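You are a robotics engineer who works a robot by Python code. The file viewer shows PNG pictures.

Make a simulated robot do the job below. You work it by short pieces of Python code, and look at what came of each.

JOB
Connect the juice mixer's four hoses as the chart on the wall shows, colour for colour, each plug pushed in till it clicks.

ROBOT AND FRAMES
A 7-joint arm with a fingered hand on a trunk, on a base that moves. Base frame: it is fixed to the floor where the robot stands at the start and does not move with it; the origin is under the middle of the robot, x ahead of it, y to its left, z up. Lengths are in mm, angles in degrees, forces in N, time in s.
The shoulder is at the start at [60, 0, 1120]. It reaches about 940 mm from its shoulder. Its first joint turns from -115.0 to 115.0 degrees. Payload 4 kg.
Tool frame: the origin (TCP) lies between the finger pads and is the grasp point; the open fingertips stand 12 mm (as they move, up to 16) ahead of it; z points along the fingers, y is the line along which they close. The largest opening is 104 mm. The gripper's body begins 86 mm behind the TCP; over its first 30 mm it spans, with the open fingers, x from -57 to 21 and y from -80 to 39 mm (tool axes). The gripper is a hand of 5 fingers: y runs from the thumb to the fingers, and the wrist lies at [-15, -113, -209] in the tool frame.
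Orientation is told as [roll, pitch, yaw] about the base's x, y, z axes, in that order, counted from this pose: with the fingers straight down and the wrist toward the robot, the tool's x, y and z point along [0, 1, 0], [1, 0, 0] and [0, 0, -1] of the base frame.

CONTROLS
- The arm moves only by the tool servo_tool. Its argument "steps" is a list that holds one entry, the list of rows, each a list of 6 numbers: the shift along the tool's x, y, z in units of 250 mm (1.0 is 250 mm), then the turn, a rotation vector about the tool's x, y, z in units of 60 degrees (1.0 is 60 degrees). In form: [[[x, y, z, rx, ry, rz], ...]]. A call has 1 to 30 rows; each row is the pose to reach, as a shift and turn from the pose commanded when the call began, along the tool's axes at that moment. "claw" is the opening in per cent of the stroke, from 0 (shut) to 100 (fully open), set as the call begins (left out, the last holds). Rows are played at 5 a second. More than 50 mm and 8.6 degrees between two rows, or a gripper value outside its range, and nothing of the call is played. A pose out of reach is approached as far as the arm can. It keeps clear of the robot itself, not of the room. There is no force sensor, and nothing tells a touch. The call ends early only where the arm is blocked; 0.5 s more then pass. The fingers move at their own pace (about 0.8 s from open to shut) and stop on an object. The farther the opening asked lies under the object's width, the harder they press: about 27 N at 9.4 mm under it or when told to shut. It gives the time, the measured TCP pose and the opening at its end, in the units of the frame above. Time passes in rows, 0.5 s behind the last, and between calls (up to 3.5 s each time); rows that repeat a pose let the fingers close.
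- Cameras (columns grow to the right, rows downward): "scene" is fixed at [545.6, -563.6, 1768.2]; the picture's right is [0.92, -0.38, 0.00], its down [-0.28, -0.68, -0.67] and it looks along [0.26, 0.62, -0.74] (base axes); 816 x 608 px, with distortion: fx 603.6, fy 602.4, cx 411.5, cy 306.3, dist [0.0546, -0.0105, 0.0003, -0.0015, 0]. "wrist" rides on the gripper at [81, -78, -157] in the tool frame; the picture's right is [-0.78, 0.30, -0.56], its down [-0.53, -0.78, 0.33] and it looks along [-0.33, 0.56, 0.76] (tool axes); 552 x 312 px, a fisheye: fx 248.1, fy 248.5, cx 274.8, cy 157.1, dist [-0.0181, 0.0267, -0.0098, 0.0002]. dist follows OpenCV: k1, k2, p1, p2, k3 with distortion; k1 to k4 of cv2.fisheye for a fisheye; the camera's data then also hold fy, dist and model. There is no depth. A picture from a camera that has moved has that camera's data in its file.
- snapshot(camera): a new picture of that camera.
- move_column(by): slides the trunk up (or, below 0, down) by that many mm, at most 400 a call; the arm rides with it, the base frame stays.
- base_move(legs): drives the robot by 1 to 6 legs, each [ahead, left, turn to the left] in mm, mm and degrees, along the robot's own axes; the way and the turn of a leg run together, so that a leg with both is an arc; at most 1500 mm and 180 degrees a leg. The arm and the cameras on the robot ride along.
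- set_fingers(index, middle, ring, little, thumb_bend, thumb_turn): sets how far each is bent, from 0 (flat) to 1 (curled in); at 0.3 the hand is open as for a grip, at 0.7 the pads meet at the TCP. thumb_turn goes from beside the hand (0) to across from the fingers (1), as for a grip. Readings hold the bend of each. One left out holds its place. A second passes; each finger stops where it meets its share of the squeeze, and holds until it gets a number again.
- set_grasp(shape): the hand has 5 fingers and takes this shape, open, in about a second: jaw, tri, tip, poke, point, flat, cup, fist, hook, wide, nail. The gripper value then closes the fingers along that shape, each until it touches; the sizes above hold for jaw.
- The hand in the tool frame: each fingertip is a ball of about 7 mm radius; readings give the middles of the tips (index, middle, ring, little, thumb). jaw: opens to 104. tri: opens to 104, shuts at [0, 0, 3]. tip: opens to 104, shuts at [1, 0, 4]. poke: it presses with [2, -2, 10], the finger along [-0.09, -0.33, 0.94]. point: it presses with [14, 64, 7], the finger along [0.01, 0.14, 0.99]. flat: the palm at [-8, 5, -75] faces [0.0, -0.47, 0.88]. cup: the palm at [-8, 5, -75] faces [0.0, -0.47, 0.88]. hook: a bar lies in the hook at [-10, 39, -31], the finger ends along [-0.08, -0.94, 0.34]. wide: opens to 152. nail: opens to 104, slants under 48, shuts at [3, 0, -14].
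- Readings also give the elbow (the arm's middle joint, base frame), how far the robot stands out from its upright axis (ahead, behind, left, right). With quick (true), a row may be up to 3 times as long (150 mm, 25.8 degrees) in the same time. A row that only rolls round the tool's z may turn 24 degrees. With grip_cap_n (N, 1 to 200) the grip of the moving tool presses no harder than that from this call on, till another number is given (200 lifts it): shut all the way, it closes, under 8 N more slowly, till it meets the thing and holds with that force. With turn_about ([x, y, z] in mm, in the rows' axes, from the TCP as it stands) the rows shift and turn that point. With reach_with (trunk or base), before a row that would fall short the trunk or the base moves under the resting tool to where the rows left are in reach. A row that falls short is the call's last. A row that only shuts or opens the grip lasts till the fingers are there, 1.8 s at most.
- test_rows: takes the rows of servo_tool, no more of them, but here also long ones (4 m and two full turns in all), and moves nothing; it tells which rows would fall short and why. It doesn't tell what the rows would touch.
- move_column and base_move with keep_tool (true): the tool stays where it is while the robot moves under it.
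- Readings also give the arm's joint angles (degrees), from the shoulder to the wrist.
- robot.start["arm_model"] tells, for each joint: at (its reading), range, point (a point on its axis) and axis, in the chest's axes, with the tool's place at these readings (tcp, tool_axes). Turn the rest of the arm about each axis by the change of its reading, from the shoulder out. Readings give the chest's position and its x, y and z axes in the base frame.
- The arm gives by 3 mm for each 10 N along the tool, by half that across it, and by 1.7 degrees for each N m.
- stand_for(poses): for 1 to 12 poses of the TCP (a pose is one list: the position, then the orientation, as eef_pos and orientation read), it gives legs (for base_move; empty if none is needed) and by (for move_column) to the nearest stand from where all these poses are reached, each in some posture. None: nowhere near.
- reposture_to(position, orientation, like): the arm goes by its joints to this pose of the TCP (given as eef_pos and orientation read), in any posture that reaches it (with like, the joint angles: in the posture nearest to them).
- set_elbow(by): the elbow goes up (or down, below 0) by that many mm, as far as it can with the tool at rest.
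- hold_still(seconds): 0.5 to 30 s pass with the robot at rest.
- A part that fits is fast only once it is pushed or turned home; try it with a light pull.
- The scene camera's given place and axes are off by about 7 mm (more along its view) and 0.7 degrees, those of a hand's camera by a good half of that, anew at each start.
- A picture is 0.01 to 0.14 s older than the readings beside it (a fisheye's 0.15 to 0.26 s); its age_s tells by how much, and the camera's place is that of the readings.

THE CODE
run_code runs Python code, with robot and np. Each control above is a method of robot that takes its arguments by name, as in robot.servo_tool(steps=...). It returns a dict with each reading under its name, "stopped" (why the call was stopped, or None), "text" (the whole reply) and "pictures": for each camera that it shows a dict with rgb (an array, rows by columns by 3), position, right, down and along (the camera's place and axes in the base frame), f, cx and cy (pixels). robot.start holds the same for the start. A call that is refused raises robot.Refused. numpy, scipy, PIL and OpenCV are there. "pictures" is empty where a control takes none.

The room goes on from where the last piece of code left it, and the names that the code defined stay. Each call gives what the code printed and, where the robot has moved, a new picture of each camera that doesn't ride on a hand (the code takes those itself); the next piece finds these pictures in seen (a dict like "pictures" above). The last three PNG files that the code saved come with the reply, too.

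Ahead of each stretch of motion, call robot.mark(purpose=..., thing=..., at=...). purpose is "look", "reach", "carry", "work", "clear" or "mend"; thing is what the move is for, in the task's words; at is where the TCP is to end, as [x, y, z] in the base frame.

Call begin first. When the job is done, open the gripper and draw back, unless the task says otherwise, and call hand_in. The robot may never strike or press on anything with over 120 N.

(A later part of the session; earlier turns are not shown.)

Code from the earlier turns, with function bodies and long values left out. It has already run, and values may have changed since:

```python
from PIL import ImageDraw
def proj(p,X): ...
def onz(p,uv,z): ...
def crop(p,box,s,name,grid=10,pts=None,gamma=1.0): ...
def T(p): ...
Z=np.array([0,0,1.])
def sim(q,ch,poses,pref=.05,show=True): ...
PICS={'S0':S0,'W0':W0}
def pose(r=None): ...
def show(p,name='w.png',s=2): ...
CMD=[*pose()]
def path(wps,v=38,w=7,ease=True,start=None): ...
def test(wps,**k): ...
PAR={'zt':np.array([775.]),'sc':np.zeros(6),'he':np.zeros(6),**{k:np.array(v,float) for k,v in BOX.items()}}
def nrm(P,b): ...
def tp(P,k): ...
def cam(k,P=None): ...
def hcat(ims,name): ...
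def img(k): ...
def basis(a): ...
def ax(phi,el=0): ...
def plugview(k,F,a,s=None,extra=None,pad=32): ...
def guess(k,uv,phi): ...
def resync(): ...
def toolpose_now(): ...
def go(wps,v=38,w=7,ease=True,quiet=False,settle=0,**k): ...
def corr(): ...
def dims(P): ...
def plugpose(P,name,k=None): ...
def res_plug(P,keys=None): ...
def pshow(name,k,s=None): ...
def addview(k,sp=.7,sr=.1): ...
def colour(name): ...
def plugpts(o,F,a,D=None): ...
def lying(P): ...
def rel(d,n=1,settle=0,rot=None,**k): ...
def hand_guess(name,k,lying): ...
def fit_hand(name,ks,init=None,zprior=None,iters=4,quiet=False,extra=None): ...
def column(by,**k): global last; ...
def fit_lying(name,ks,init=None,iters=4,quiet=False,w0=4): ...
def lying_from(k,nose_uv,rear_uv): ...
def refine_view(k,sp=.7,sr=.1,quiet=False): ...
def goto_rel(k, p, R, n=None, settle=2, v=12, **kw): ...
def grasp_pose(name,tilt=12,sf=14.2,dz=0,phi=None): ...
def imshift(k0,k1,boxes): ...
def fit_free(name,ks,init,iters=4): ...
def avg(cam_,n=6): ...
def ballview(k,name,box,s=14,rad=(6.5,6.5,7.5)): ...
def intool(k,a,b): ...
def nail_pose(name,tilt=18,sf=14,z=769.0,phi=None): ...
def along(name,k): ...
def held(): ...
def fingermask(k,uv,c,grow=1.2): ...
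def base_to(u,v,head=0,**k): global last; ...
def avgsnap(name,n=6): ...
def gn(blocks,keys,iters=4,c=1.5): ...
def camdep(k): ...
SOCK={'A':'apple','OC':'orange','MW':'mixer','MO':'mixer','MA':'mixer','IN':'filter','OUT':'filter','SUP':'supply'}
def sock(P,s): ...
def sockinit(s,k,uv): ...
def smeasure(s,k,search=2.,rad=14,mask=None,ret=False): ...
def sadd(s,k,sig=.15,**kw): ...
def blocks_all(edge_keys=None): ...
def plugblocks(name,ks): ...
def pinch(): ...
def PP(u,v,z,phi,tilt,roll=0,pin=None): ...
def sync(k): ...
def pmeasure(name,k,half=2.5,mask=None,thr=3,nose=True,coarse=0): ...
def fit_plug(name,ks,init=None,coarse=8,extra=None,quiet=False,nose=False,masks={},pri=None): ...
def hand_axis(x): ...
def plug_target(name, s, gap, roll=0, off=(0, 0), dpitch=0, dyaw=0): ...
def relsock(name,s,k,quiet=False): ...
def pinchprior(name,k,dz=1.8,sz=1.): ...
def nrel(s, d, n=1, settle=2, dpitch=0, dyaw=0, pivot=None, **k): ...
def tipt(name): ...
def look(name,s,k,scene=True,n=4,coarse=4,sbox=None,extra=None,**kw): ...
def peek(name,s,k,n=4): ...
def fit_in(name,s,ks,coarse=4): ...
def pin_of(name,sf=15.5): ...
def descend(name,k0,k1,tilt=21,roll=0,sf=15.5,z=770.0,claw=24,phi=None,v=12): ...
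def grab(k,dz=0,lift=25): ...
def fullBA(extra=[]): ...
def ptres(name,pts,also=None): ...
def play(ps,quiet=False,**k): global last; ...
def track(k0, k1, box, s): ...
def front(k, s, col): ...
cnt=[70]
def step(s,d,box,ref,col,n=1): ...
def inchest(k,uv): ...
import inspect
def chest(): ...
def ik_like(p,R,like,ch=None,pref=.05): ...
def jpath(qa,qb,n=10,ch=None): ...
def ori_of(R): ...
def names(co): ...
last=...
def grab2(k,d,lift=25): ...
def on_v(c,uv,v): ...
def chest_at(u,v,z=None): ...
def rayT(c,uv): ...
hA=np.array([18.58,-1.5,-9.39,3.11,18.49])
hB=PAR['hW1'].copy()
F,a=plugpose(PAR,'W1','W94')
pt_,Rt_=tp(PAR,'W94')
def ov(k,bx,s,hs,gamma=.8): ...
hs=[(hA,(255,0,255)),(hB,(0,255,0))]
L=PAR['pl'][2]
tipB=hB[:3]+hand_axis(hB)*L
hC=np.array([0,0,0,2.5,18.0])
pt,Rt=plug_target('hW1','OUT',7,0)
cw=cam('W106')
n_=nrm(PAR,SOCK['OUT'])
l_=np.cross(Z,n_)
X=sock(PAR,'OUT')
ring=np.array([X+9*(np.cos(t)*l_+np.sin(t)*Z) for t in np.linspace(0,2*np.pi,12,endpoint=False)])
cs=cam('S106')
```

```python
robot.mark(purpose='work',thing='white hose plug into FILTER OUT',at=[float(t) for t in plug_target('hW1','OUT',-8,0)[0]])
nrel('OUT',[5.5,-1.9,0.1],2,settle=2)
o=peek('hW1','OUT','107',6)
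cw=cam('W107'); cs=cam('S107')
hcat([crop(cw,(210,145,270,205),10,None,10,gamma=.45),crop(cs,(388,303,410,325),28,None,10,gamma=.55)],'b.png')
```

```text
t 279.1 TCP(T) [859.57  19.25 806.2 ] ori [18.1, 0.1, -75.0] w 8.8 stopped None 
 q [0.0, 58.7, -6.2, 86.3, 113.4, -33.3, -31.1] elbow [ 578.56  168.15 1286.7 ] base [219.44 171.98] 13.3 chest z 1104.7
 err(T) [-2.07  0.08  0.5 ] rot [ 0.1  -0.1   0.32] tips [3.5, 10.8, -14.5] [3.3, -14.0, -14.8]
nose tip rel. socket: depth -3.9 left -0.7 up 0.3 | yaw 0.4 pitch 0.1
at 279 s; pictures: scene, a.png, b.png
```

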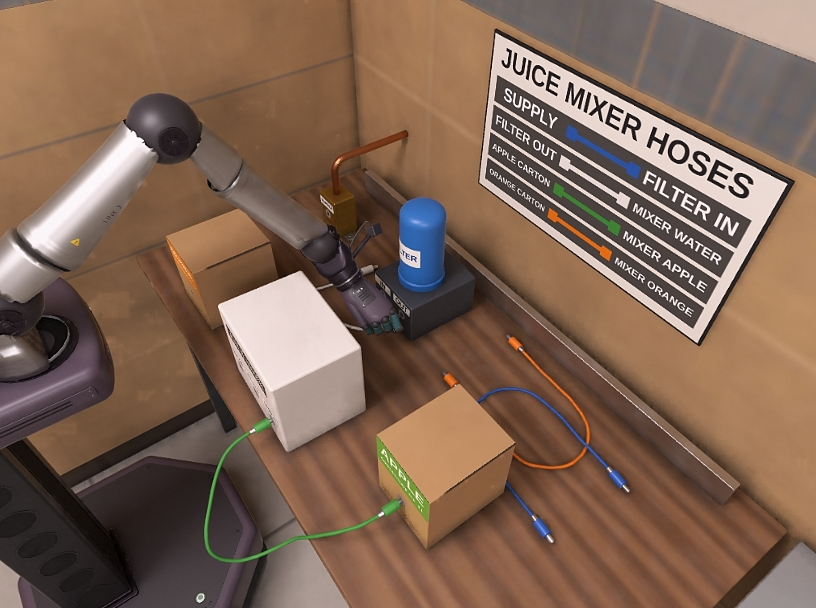

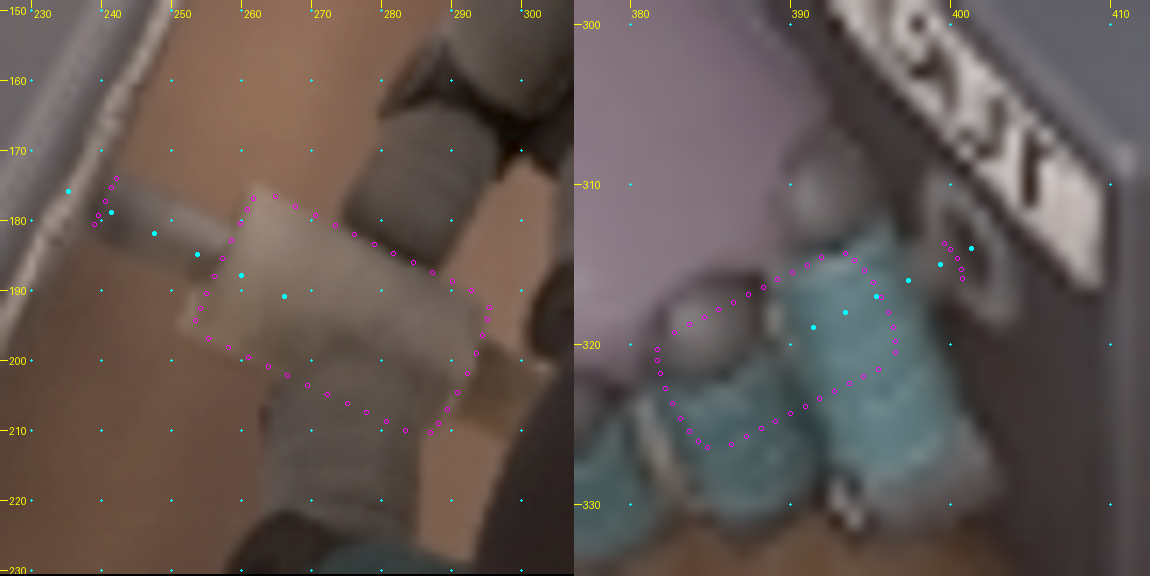

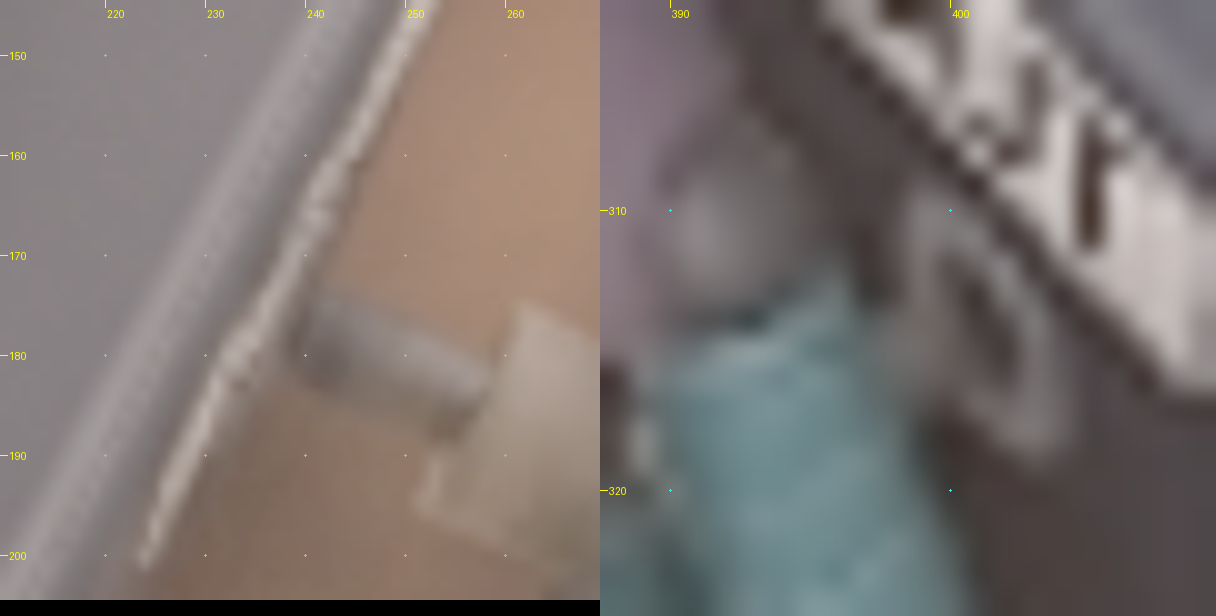

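```python
cnt[0]=107
PUSH={}
def begin_push(name,s,ref,box):
    PUSH.update(name=name,s=s,ref=ref,box=box,c0=CMD[0].copy(),p0=pose()[0].copy(),d0=relsock(name,s,'W'+ref,quiet=True))
def push(d,n=1,settle=1,**k):
    s=PUSH['s']; nrel(s,d,n,settle=settle,quiet=True,**k); cnt[0]+=1; kk=str(cnt[0]); avgsnap(kk,4); nn=nrm(PAR,SOCK[s])
    refine_view('W'+kk,quiet=True); o=relsock(PUSH['name'],s,'W'+kk,quiet=True)-PUSH['d0']
    cm=(CMD[0]-PUSH['c0'])@nn; h=track('S'+PUSH['ref'],'S'+kk,PUSH['box'],s); rd=pose()[0]-PUSH['p0']
    print(kk,'cmd %.1f | scene %.1f (side %.1f) | wrist %.1f (l %.1f u %.1f) | reading %.1f (l %.1f u %.1f)'%(cm,h[0],h[1],*o[:3],rd@nn,rd@np.cross(Z,nn),rd[2]),'tips',last['fingertips'][0],last['fingertips'][4],'w',last['gripper_width'],last['stopped'])
    return kk,cm,h[0],o[0]
def wrow(ks,name='a.png',bx=(225,150,305,215),s=7,g=.55): hcat([crop(PICS['W'+k],bx,s,None,10,gamma=g) for k in ks],name)
begin_push('hW1','OUT','107',(362,290,392,330))
r1=push([7,0,0],2)
wrow(['107',r1[0]])
```

```text
108 cmd 7.0 | scene 5.6 (side -0.9) | wrist 5.7 (l -0.4 u -0.5) | reading 5.7 (l 0.4 u 0.6) tips [3.5, 10.8, -14.5] [3.3, -14.0, -14.8] w 9.0 None
at 280 s; pictures: scene, a.png
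```

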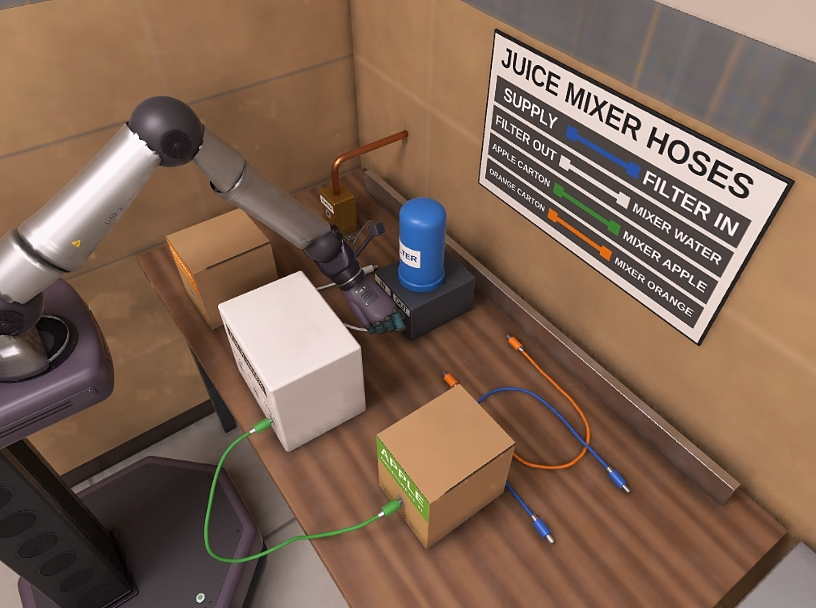

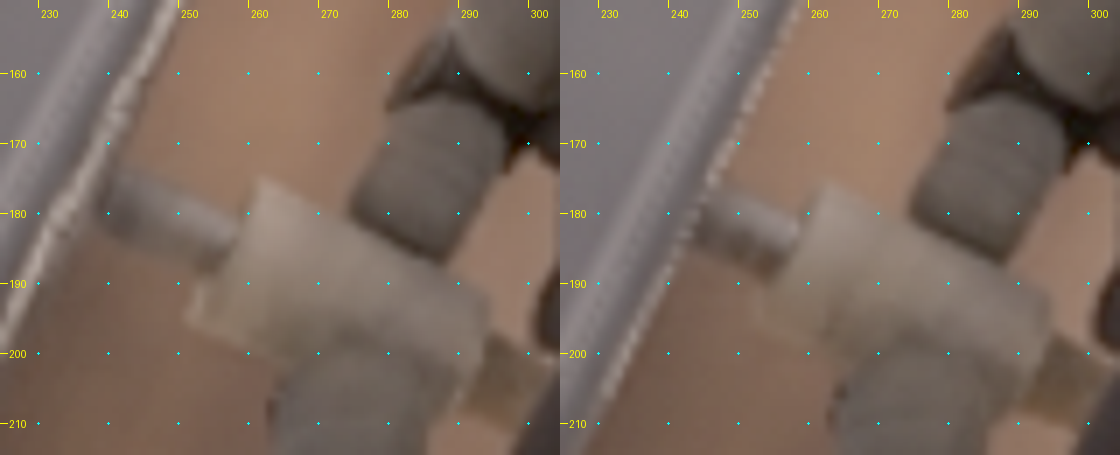

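```python
r2=push([7,0,0],2)
wrow(['108',r2[0]])
```

```text
109 cmd 14.0 | scene 11.6 (side -1.0) | wrist 11.1 (l -0.4 u -0.8) | reading 9.5 (l 0.5 u -0.4) tips [3.5, 10.8, -14.5] [1.7, -14.3, -15.1] w 9.3 None
at 281 s; pictures: scene, a.png
```

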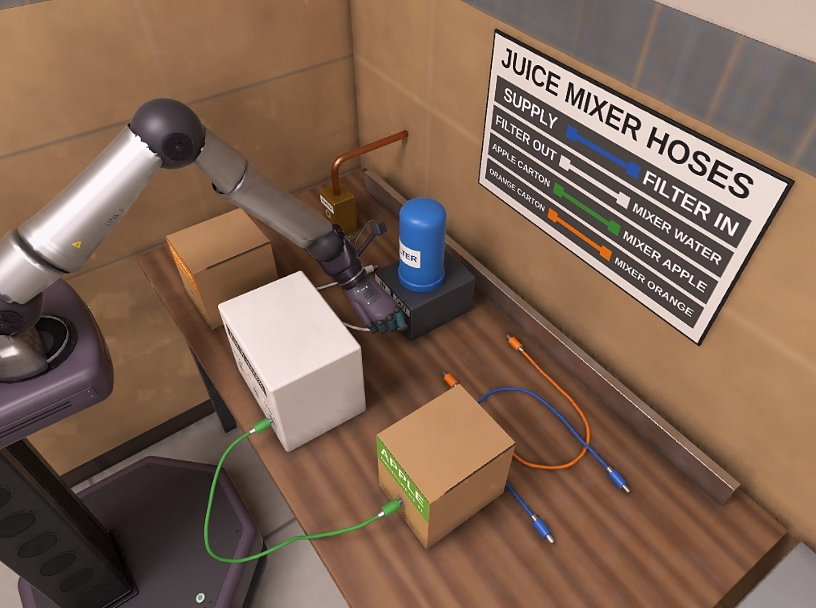

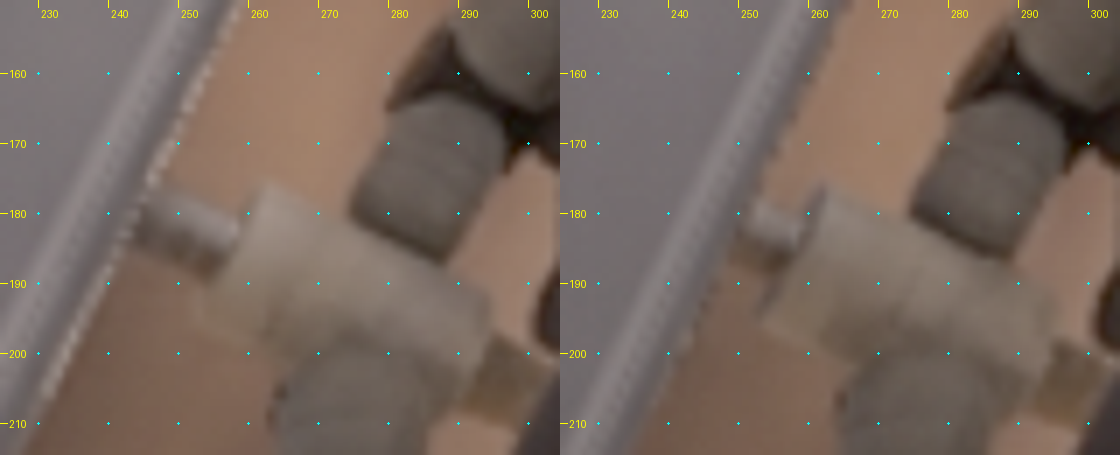

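```python
r3=push([4,0,0],1)
wrow(['109',r3[0]],bx=(235,160,295,210),s=10)
```

```text
110 cmd 18.0 | scene 13.6 (side -0.8) | wrist 13.0 (l -0.6 u -0.4) | reading 12.5 (l -0.7 u 0.6) tips [3.5, 10.8, -14.5] [0.6, -14.7, -16.4] w 9.4 None
at 281 s; pictures: scene, a.png
```

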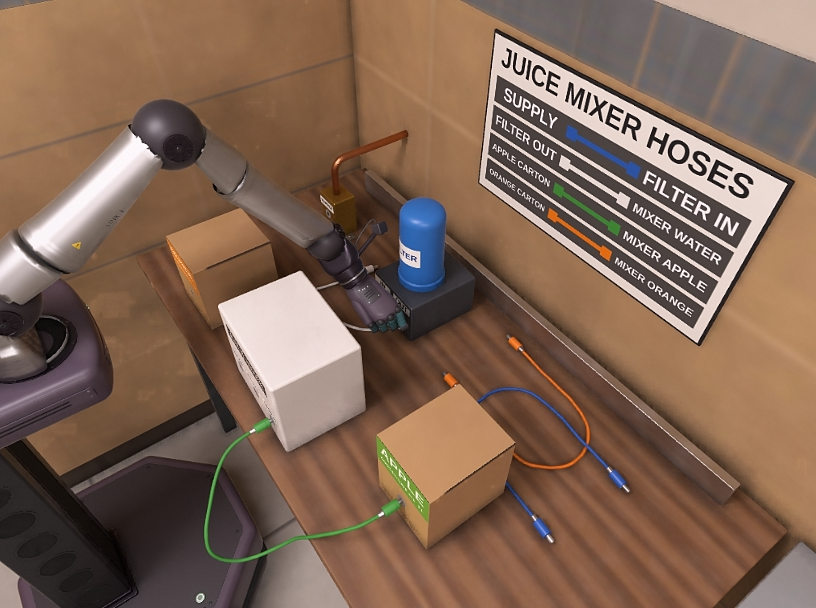

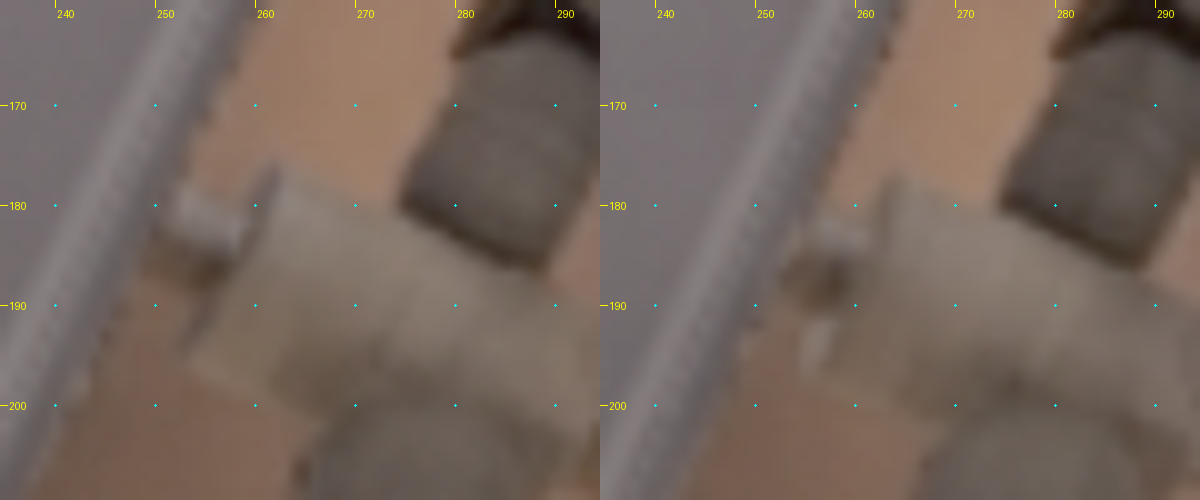

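```python
r4=push([-9.8,0,0],3)
wrow(['110',r4[0]],bx=(235,160,295,210),s=10)
```

```text
111 cmd 8.2 | scene 12.0 (side -0.9) | wrist 10.3 (l -0.8 u -0.4) | reading 10.7 (l 1.4 u -0.7) tips [3.5, 10.8, -14.5] [2.1, -14.0, -15.0] w 9.5 None
at 282 s; pictures: scene, a.png
```

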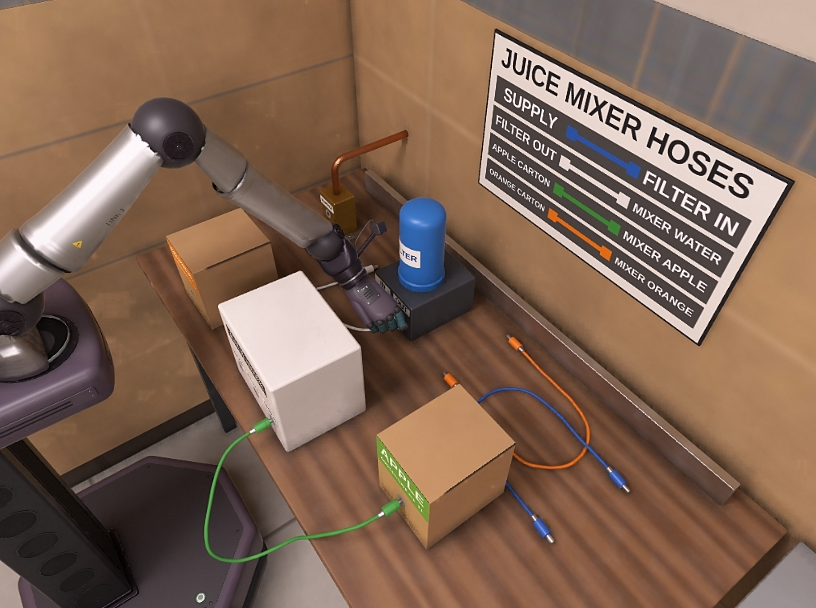

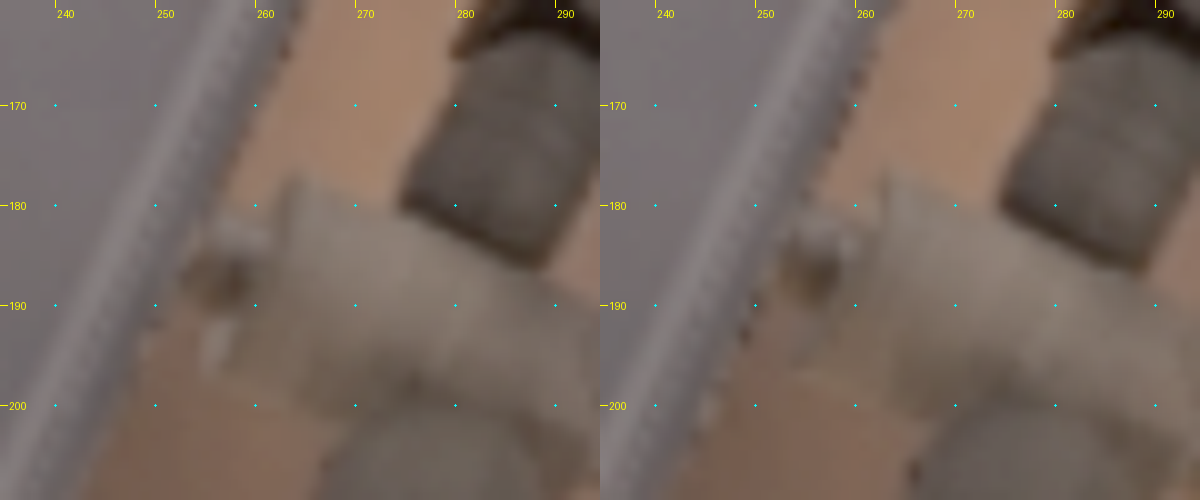

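```python
crop(PICS['S111'],(310,245,400,300),11,'a.png',10,gamma=.8)
cs=cam('S111'); print([np.round(T(onz(cs,uv,771))) for uv in [(373,268),(362,271),(330,284)]])
```

```text
[array([947., 218., 771.]), array([920., 224., 771.]), array([836., 230., 771.])]
at 282 s; pictures: a.png
```

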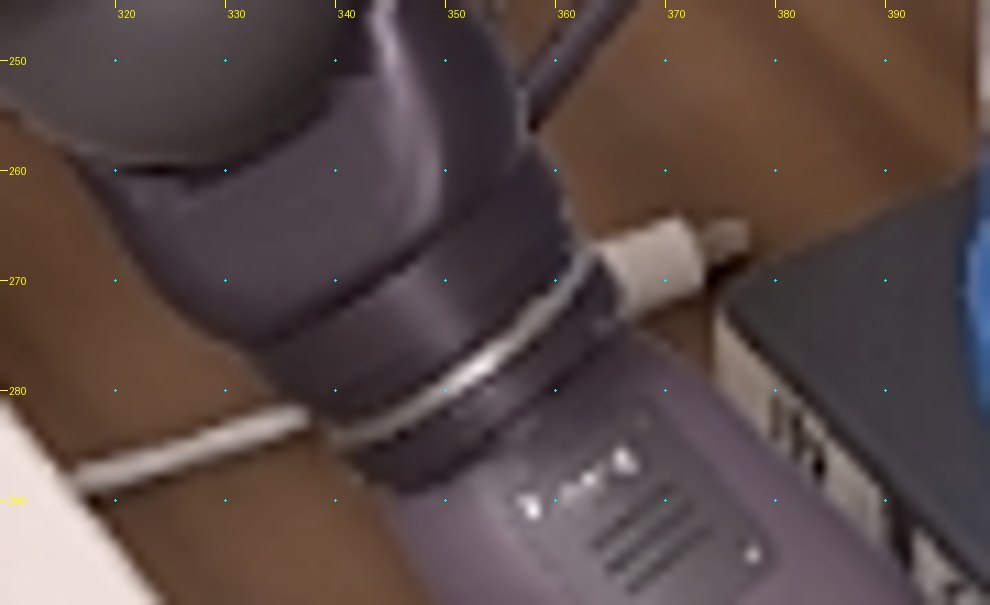

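```python
def release(s,neutral,claw=30):
    nn=nrm(PAR,SOCK[s]); p,R=CMD; p=p+nn*neutral
    play([(p,R)],quiet=True)
    return p,R,[(p,R),(p,R),(p-R[:,2]*5,R),(p-R[:,2]*16,R),(p-R[:,2]*36,R)]
PAR['W2']=np.array([947,221,771.4,-8,0.]); cpin=pin_of('W2',15.5)
p,R,ps=release('OUT',3.0)
robot.mark(purpose='reach',thing='white hose, second plug',at=[float(t) for t in PP(cpin[0],cpin[1],770,-8,21)[0]])
wps=[PP(845,60,895,-2,19),PP(870,185,885,-5,21),PP(cpin[0]-8,cpin[1],825,-8,21),PP(cpin[0]-3,cpin[1]+2,803,-8,21)]
ps+=path(wps,v=28,w=5,start=ps[-1]); ps+=[ps[-1]]*2; print(len(ps))
play(ps,claw=28)
avgsnap('112',3); refine_view('W112'); fit_plug('W2',['W112']); along('W2','W112')
c=cam('W112'); F,a=plugpose(PAR,'W2','W112'); uv=proj(c,plugpts(c['position'],F,a,dims(PAR))[0])
hcat([crop(c,(212,170,312,245),7,None,10,uv,gamma=.7),crop(PICS['S112'],(360,290,430,345),9,None,10,gamma=.7)],'a.png'); show(PICS['W112'],'w.png',2)
```

```text
20
t 287.5 TCP(T) [926.81 227.24 790.1 ] ori [21.1, 0.3, -83.9] w 29.5 stopped None 
 q [-15.7, 73.1, 3.5, 57.1, 126.7, -61.8, -27.2] elbow [ 598.64  261.85 1207.6 ] base [219.44 171.98] 13.3 chest z 1105.3
 err(T) [-4.46  3.06  1.48] rot [ 0.28 -0.14  0.75] tips [2.0, 22.3, -14.1] [2.1, -23.1, -15.2]
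W112 d [ 0.74  1.82  1.11 -0.04  0.03  0.01] 66 0.49
W2 [946.93 225.48 771.73  -6.92  -0.53] sd [0.21 0.26 0.41 0.94 1.  ] rms [0.39] n [25]
tips rel. plug front (along, left, up): index,thumb [[-22.9, -21.2, 32.8], [-23.0, 24.2, 34.1]] z [804.8 806.1]
at 288 s; pictures: scene, a.png, w.png
```

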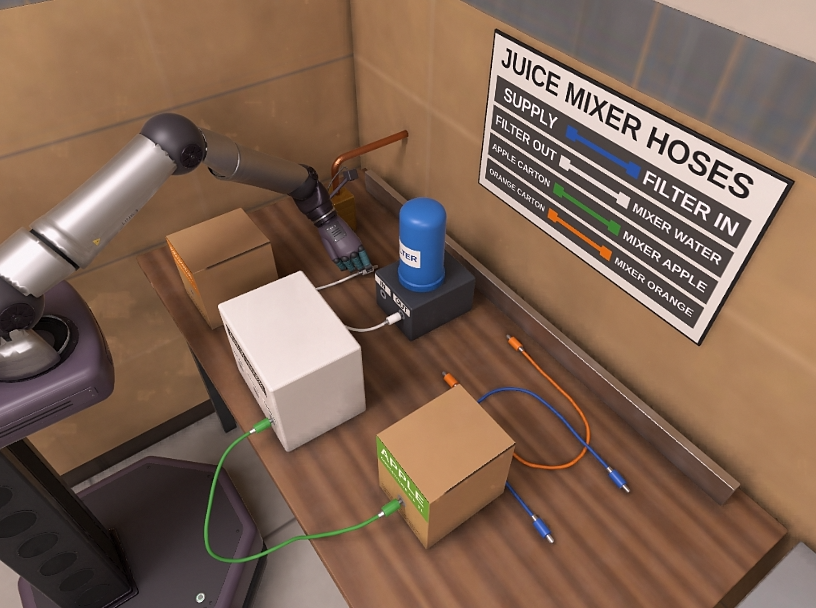

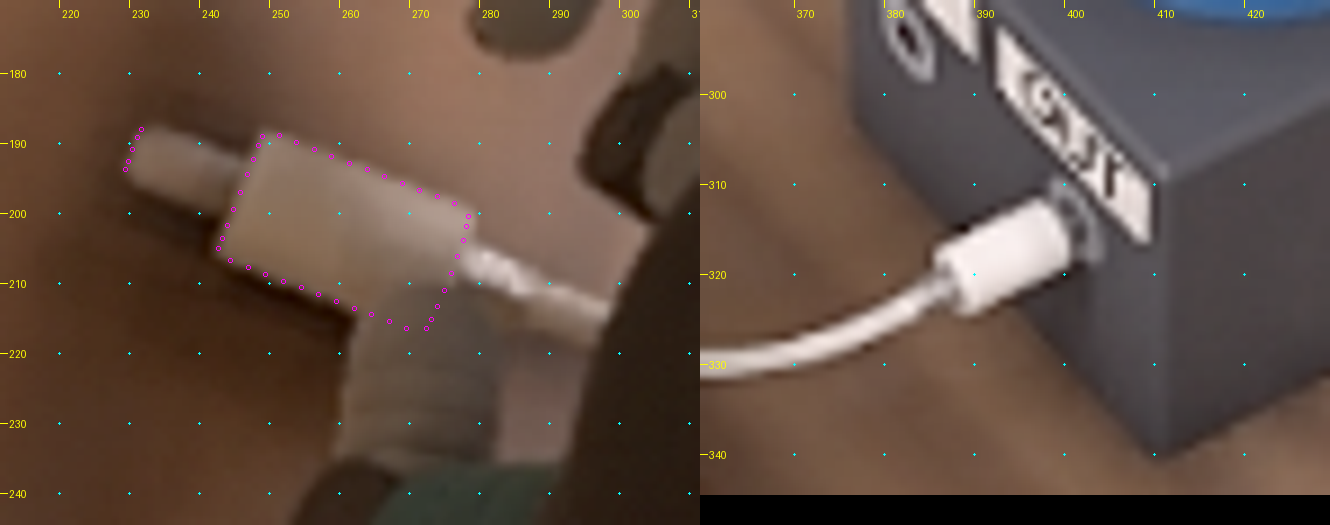

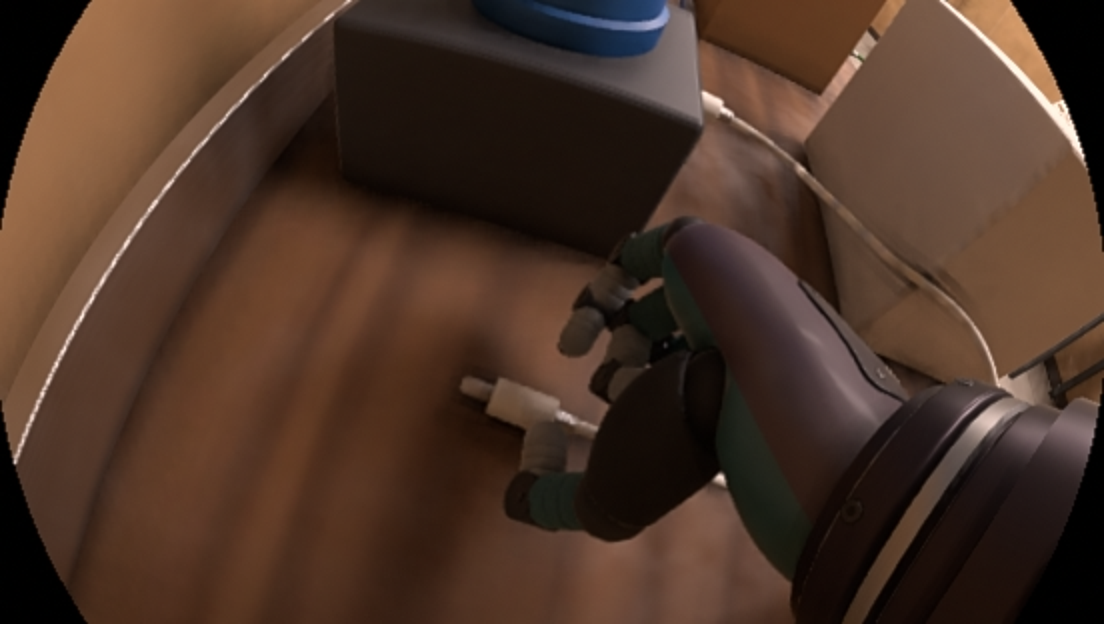

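```python
descend('W2','W112','113',tilt=21,roll=0,sf=15.5,z=771.0,claw=26)
```

```text
t 289.0 TCP(T) [935.1  221.88 754.4 ] ori [20.8, -0.4, -83.9] w 27.3 stopped None 
 q [-16.1, 78.8, 1.9, 51.9, 127.7, -61.0, -27.9] elbow [ 605.02  263.21 1172.1 ] base [219.44 171.98] 13.3 chest z 1105.0
 err(T) [ 0.92 -4.54 -2.22] rot [-0.37  0.25 -0.33] tips [1.8, 19.7, -13.8] [2.5, -21.6, -15.8]
W113 d [-0.57  2.31 -0.33  0.    0.02  0.12] 61 0.43
W2 [949.17 227.27 771.99  -8.06   0.11] sd [0.18 0.26 0.43 0.77 0.95] rms [0.33] n [28]
tips rel. plug front (along, left, up): index,thumb [[-16.9, -24.3, -4.4], [-17.6, 17.0, -2.6]] z [767.5 769.4]
at 289 s; pictures: scene, a.png
```

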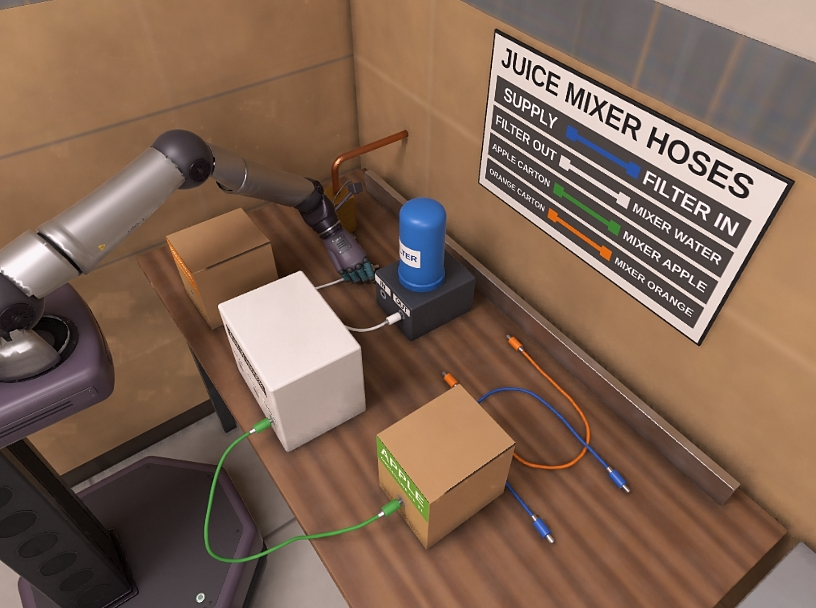

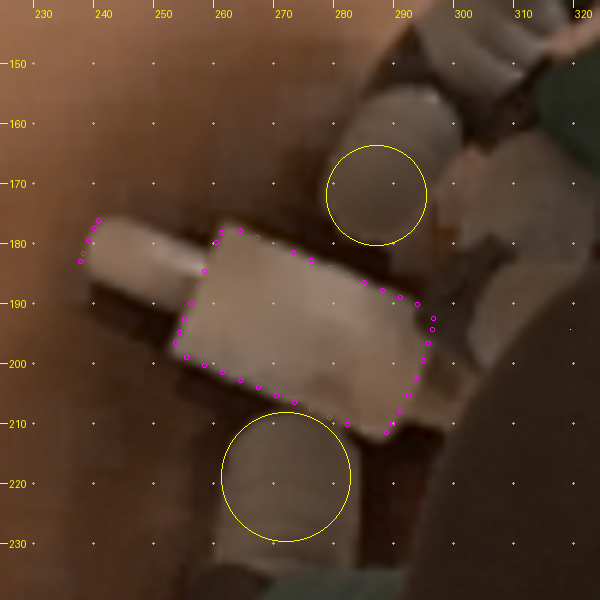

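```python
PAR['hW2']=np.array([18.2,-0.9,-8,0,18.])
robot.mark(purpose='carry',thing='white hose plug to MIXER WATER',at=[float(t) for t in plug_target('hW2','MW',15,20)[0]])
ok=grab2('114',[1.2,2.8,1.0],lift=25); print(ok)
```

```text
t 292.4 TCP(T) [936.3  224.78 777.9 ] ori [20.8, -0.4, -83.9] w 10.3 stopped None 
 q [-15.8, 75.8, 2.7, 53.2, 127.7, -62.4, -29.0] elbow [ 604.27  263.5  1192.1 ] base [219.44 171.98] 13.3 chest z 1105.0
 err(T) [ 0.92 -4.44 -4.72] rot [-0.37  0.25 -0.33] tips [3.8, 10.7, -14.2] [2.9, -13.3, -16.7]
width 13.9 10.3
True
at 292 s; pictures: scene, a.png
```

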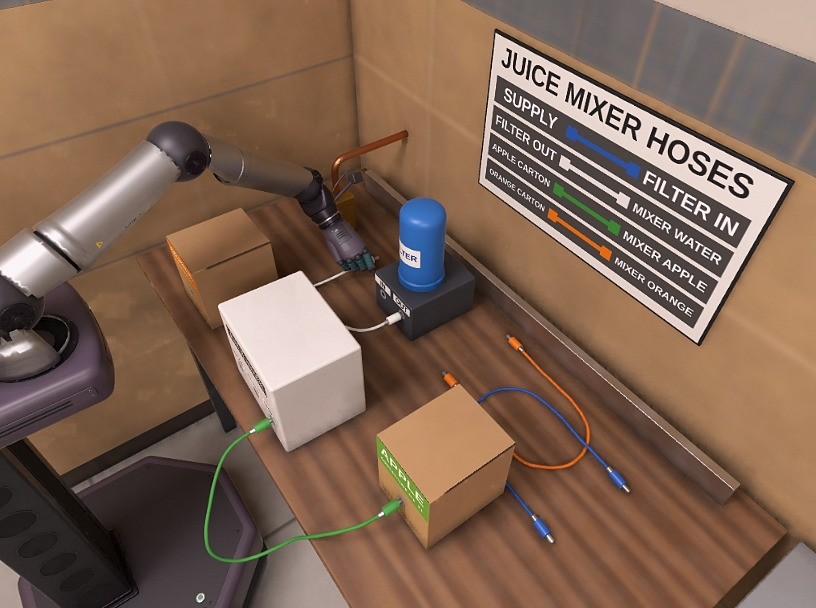

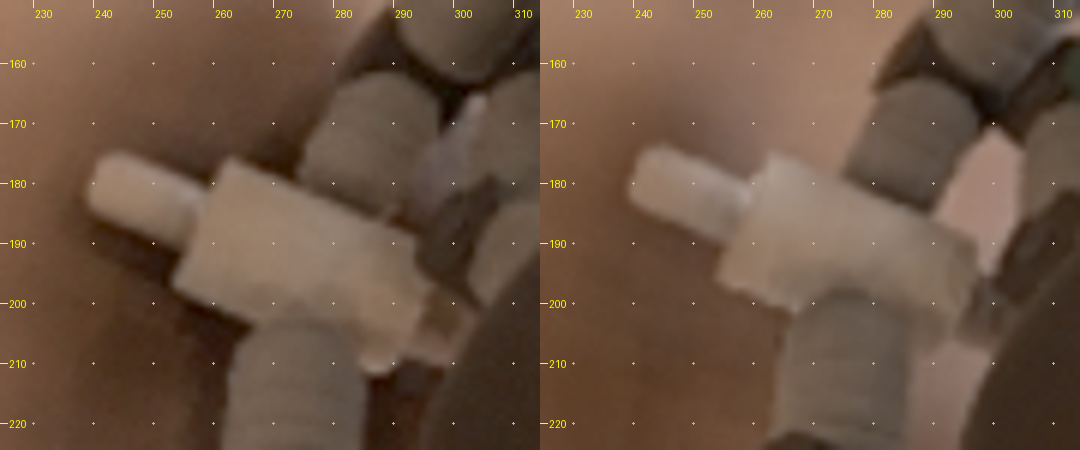

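```python
wps=[PP(895,220,860,-4,27),PP(820,210,955,0,40),PP(740,205,1005,0,48)]
test(wps); go(wps,v=30,w=5)
base_to(35,172,0); resync()
avgsnap('115',3); show(PICS['W115'],'w.png',2)
refine_view('W115'); fit_plug('hW2',['W115'],init=[18.5,-1.5,-9.4,2,18.5],extra=pinchprior('hW2','W115'),coarse=3)
wps=[PP(512,200,950,0,42,3),PP(500,160,870,-1,26,12),plug_target('hW2','MW',14,20)]
sim(np.array(last['joint angles']),chest(),[(str(i),*w_) for i,w_ in enumerate(wps)],pref=.03)
test(wps)
```

```text
9 rows: every row is in reach
fingertips at the last pose, as now bent (base frame): [[676.0, 358.0, 1003.0], [634.0, 361.0, 1025.0], [617.0, 359.0, 1017.0], [605.0, 358.0, 1012.0], [669.0, 382.0, 1005.0]]
t 295.2 TCP(T) [748.69 202.09 991.6 ] ori [47.9, -0.1, -76.8] w 10.2 stopped None 
 q [-36.7, 26.8, -12.8, 121.9, 96.8, -48.2, 22.2] elbow [ 403.5   264.17 1418.8 ] base [219.44 171.98] 13.3 chest z 1105.1
 err(T) [-0.27 -2.31 -1.83] rot [-0.1   0.1  -0.15] tips [3.8, 10.7, -14.2] [2.9, -13.3, -16.7]
t 297.0 TCP(T) [563.21 204.38 991.8 ] ori [47.9, -0.3, -76.7] w 10.2 stopped None 
 q [-36.9, 27.1, -12.9, 121.8, 96.5, -48.5, 22.6] elbow [ 220.12  265.35 1416.4 ] base [ 30.63 168.07] 13.3 chest z 1104.4
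W115 d [ 0.41 -0.12 -0.65  0.11 -0.19 -0.01] 135 0.16
hW2 [ 18.95  -1.6  -11.06   1.16  19.34] sd [0.41 0.54 0.83 1.65 2.65] rms [0.21] n [16]
0 q [-28.  29.  -3. 128.  93. -47.  28.] err 0.0 0.0 elbow [ 241.  252. 1410.] wrist [ 369.  306. 1089.]
1 q [-12.  36.   1. 126.  94. -31.  15.] err 0.0 0.0 elbow [ 291.  212. 1389.] wrist [ 400.  237. 1057.]
2 q [  3.  44.  -3. 120.  86. -15.   7.] err 0.0 0.0 elbow [ 334.  160. 1356.] wrist [ 432.  138. 1021.]
9 rows: every row is in reach
fingertips at the last pose, as now bent (base frame): [[482.0, 196.0, 811.0], [458.0, 189.0, 852.0], [439.0, 187.0, 853.0], [426.0, 185.0, 854.0], [477.0, 218.0, 821.0]]
at 297 s; pictures: scene, w.png
```

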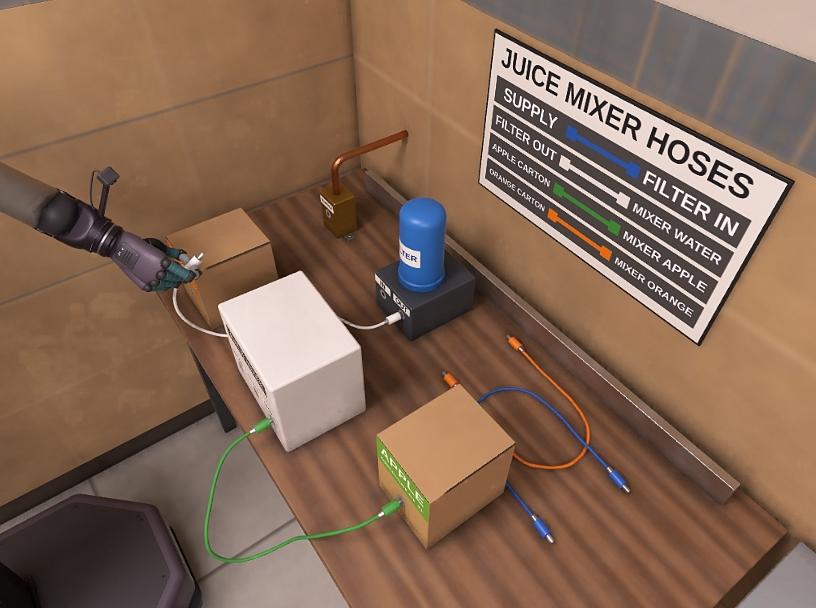

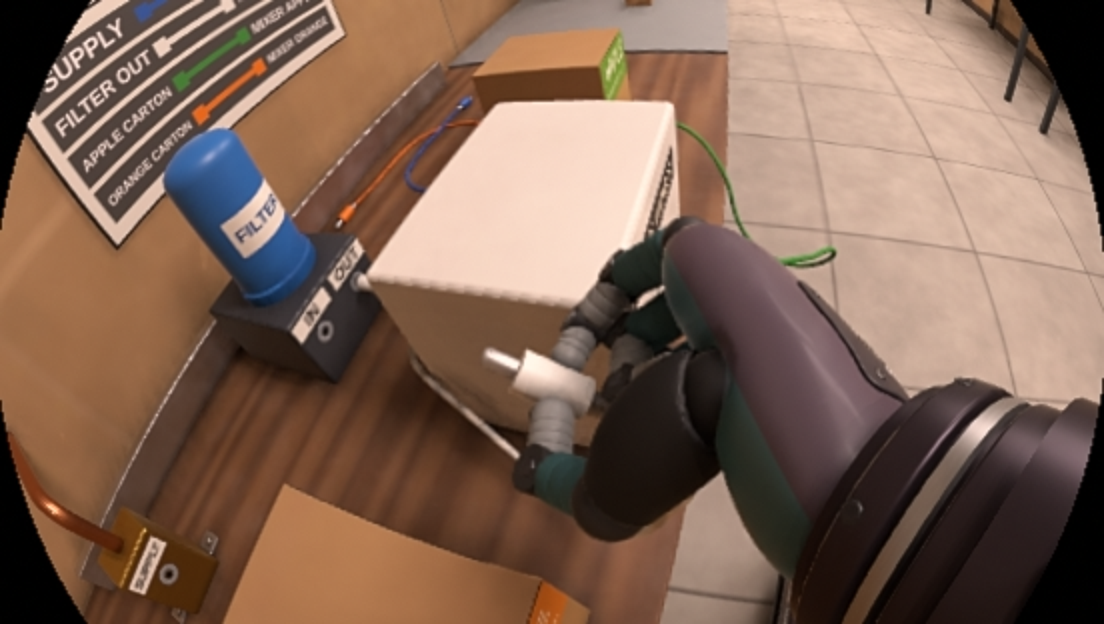

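```python
for s in ('IN','SUP'):
    try: sadd(s,'W115',sig=.25)
    except Exception as e: print(s,repr(e))
hD=PAR['hW2'].copy(); ray=hD[:3]-np.array([81,-78,-157.]); ray/=np.linalg.norm(ray); PAR['hW2'][:3]+=ray*2.5; PAR['hW2'][3:]=[1.5,18.5]; print(PAR['hW2'])
sync('W115')
wps=[PP(530,200,945,0,42,2),PP(512,175,875,-1,28,10),PP(506,125,832,-1,21,17),plug_target('hW2','MW',12,20)]
go(wps,v=22,w=4.5,settle=2)
o=peek('hW2','MW','116',6); show(PICS['W116'],'w.png',2)
```

```text
IN W115 [162.16 165.02] shift [-0.07 -0.56] misfit 0.18
SUP W115 [ 83.86 286.58] shift [-0.74  0.09] misfit 0.16
[18.07 -0.52 -8.99  1.5  18.5 ]
t 300.8 TCP(T) [518.63  95.33 806.7 ] ori [19.2, 19.7, -77.5] w 10.2 stopped None 
 q [-5.1, 44.1, -11.9, 119.2, 96.0, -9.4, 0.4] elbow [ 333.    192.31 1355.8 ] base [ 30.32 168.04] 13.3 chest z 1105.5
 err(T) [ 0.37 -0.33  2.03] rot [-0.29 -0.14 -0.29] tips [3.8, 10.7, -14.2] [2.9, -13.3, -16.7]
nose tip rel. socket: depth -12.1 left -0.4 up 1.1 | yaw -0.2 pitch 0.2
at 301 s; pictures: scene, a.png, w.png
```

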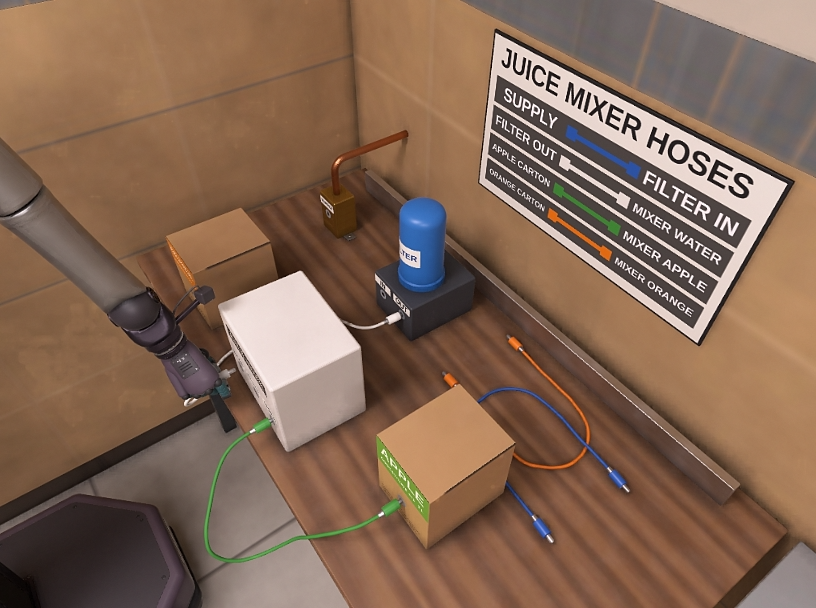

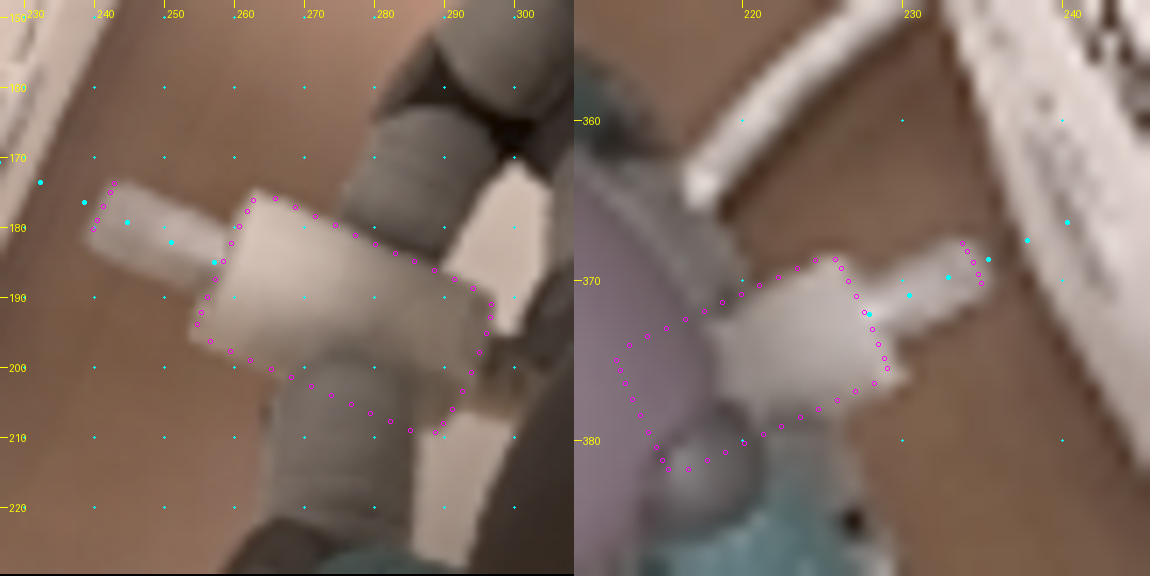

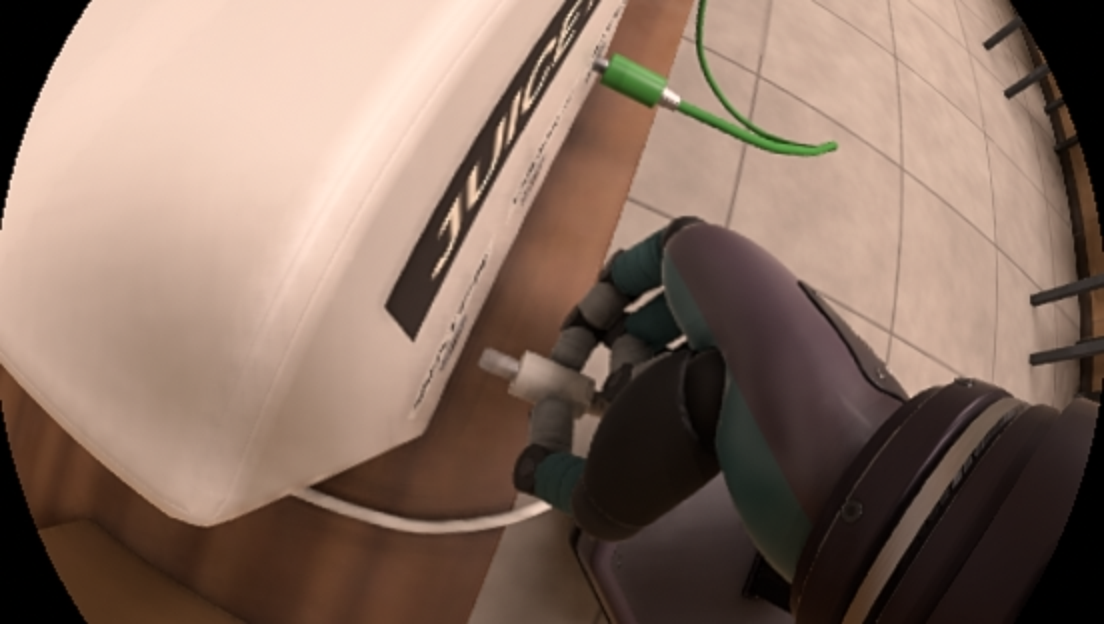

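```python
def zoomsock(s,k,name='b.png',sw=10,ss=26):
    n_=nrm(PAR,SOCK[s]); l_=np.cross(Z,n_); X=sock(PAR,s)
    ring=np.array([X+11*(np.cos(t)*l_+np.sin(t)*Z) for t in np.linspace(0,2*np.pi,8,endpoint=False)]+[X]); ims=[]
    for c_,sc in (('W',sw),('S',ss)):
        c=cam(c_+k); m=proj(c,X-n_*7); h=int(300/sc); bx=(m[0]-h,m[1]-h,m[0]+h,m[1]+h); bx=[int(t) for t in bx]
        rgb=c['rgb'].astype(float); sub=rgb[bx[1]:bx[3],bx[0]:bx[2]]; lo,hi=np.percentile(sub,1),np.percentile(sub,99.5)
        ims.append(crop((np.clip((rgb-lo)/(hi-lo),0,1)*255).astype(np.uint8),bx,sc,None,10,proj(c,ring)))
        print(c_,'socket',np.round(proj(c,X),1),'px/mm depth',np.round(proj(c,X+n_)-proj(c,X),2),'left',np.round(proj(c,X+l_)-proj(c,X),2),'up',np.round(proj(c,X+Z)-proj(c,X),2))
    hcat(ims,name)
def offs(s,k,wn,ws,sn,ss):
    # nose tip relative to the socket (depth, left, up) from hand-read pixels of nose tip and socket in both cameras
    n_=nrm(PAR,SOCK[s]); l_=np.cross(Z,n_); X=sock(PAR,s); A=[];b=[]
    for c_,pn,ps_,wt in (('W',wn,ws,1.),('S',sn,ss,2.)):
        c=cam(c_+k); J=np.array([proj(c,X+e)-proj(c,X) for e in (n_,l_,Z)]).T
        d=np.array(pn)-(proj(c,X) if ps_ is None else np.array(ps_)); e=J[:,0]/np.linalg.norm(J[:,0]); pr=np.array([-e[1],e[0]])
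        A+= [pr@J*wt, e@J*.2]; b+=[pr@d*wt, e@d*.2]
    r=np.linalg.lstsq(np.array(A),np.array(b),rcond=None)[0]; print('depth, left, up',np.round(r,1)); return r
zoomsock('MW','116')
```

```text
W socket [226.1 170.8] px/mm depth [-1.23 -0.57] left [-0.57  1.23] up [-0.05 -0.19]
S socket [240.3 366.4] px/mm depth [ 0.49 -0.23] left [-0.2  -0.34] up [-0.1  -0.31]
at 301 s; pictures: b.png
```

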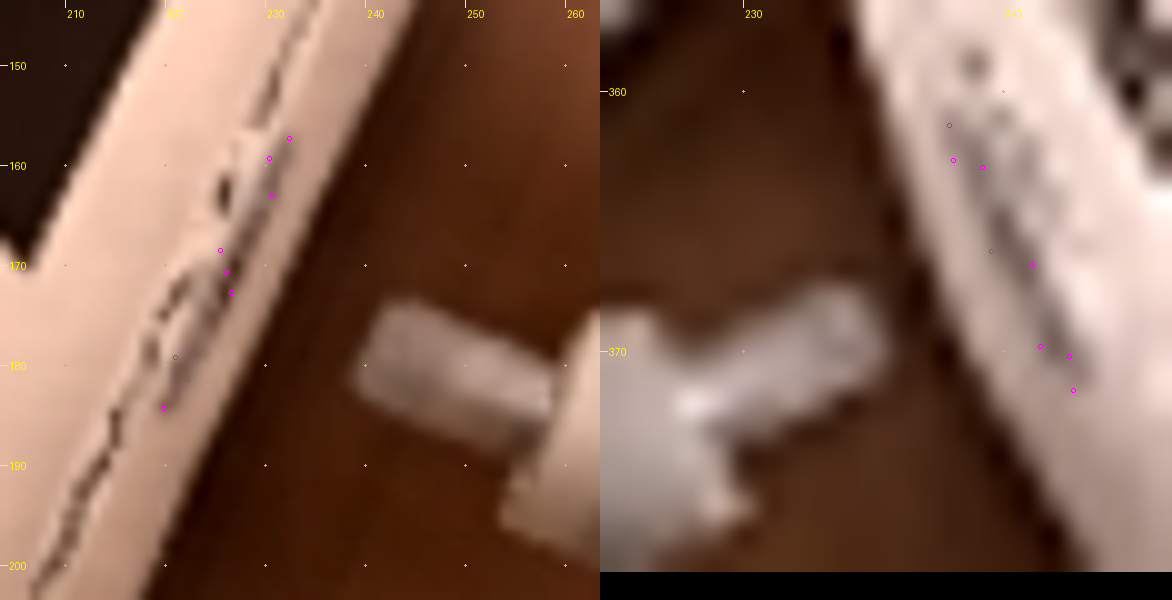

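```python
r=offs('MW','116',(241,177.8),(226.3,171),(234.7,369.1),(240.4,366.3))
robot.mark(purpose='work',thing='white hose plug into MIXER WATER',at=[float(t) for t in plug_target('hW2','MW',-8,20)[0]])
cnt[0]=116
begin_push('hW2','MW','116',(170,350,215,400))
r1=push([10,-r[1],-r[2]-.3],3,settle=2)
zoomsock('MW',r1[0])
```

```text
depth, left, up [-11.9  -0.1  -0.4]
117 cmd 10.0 | scene 10.0 (side -0.5) | wrist 9.9 (l -0.7 u -1.7) | reading 9.4 (l -0.2 u -2.4) tips [3.8, 10.7, -14.2] [2.9, -13.3, -16.7] w 10.2 None
W socket [238.1 177. ] px/mm depth [-1.25 -0.58] left [-0.57  1.25] up [ 0.02 -0.16]
S socket [240.3 366.4] px/mm depth [ 0.49 -0.23] left [-0.2  -0.34] up [-0.1  -0.31]
at 302 s; pictures: scene, b.png
```

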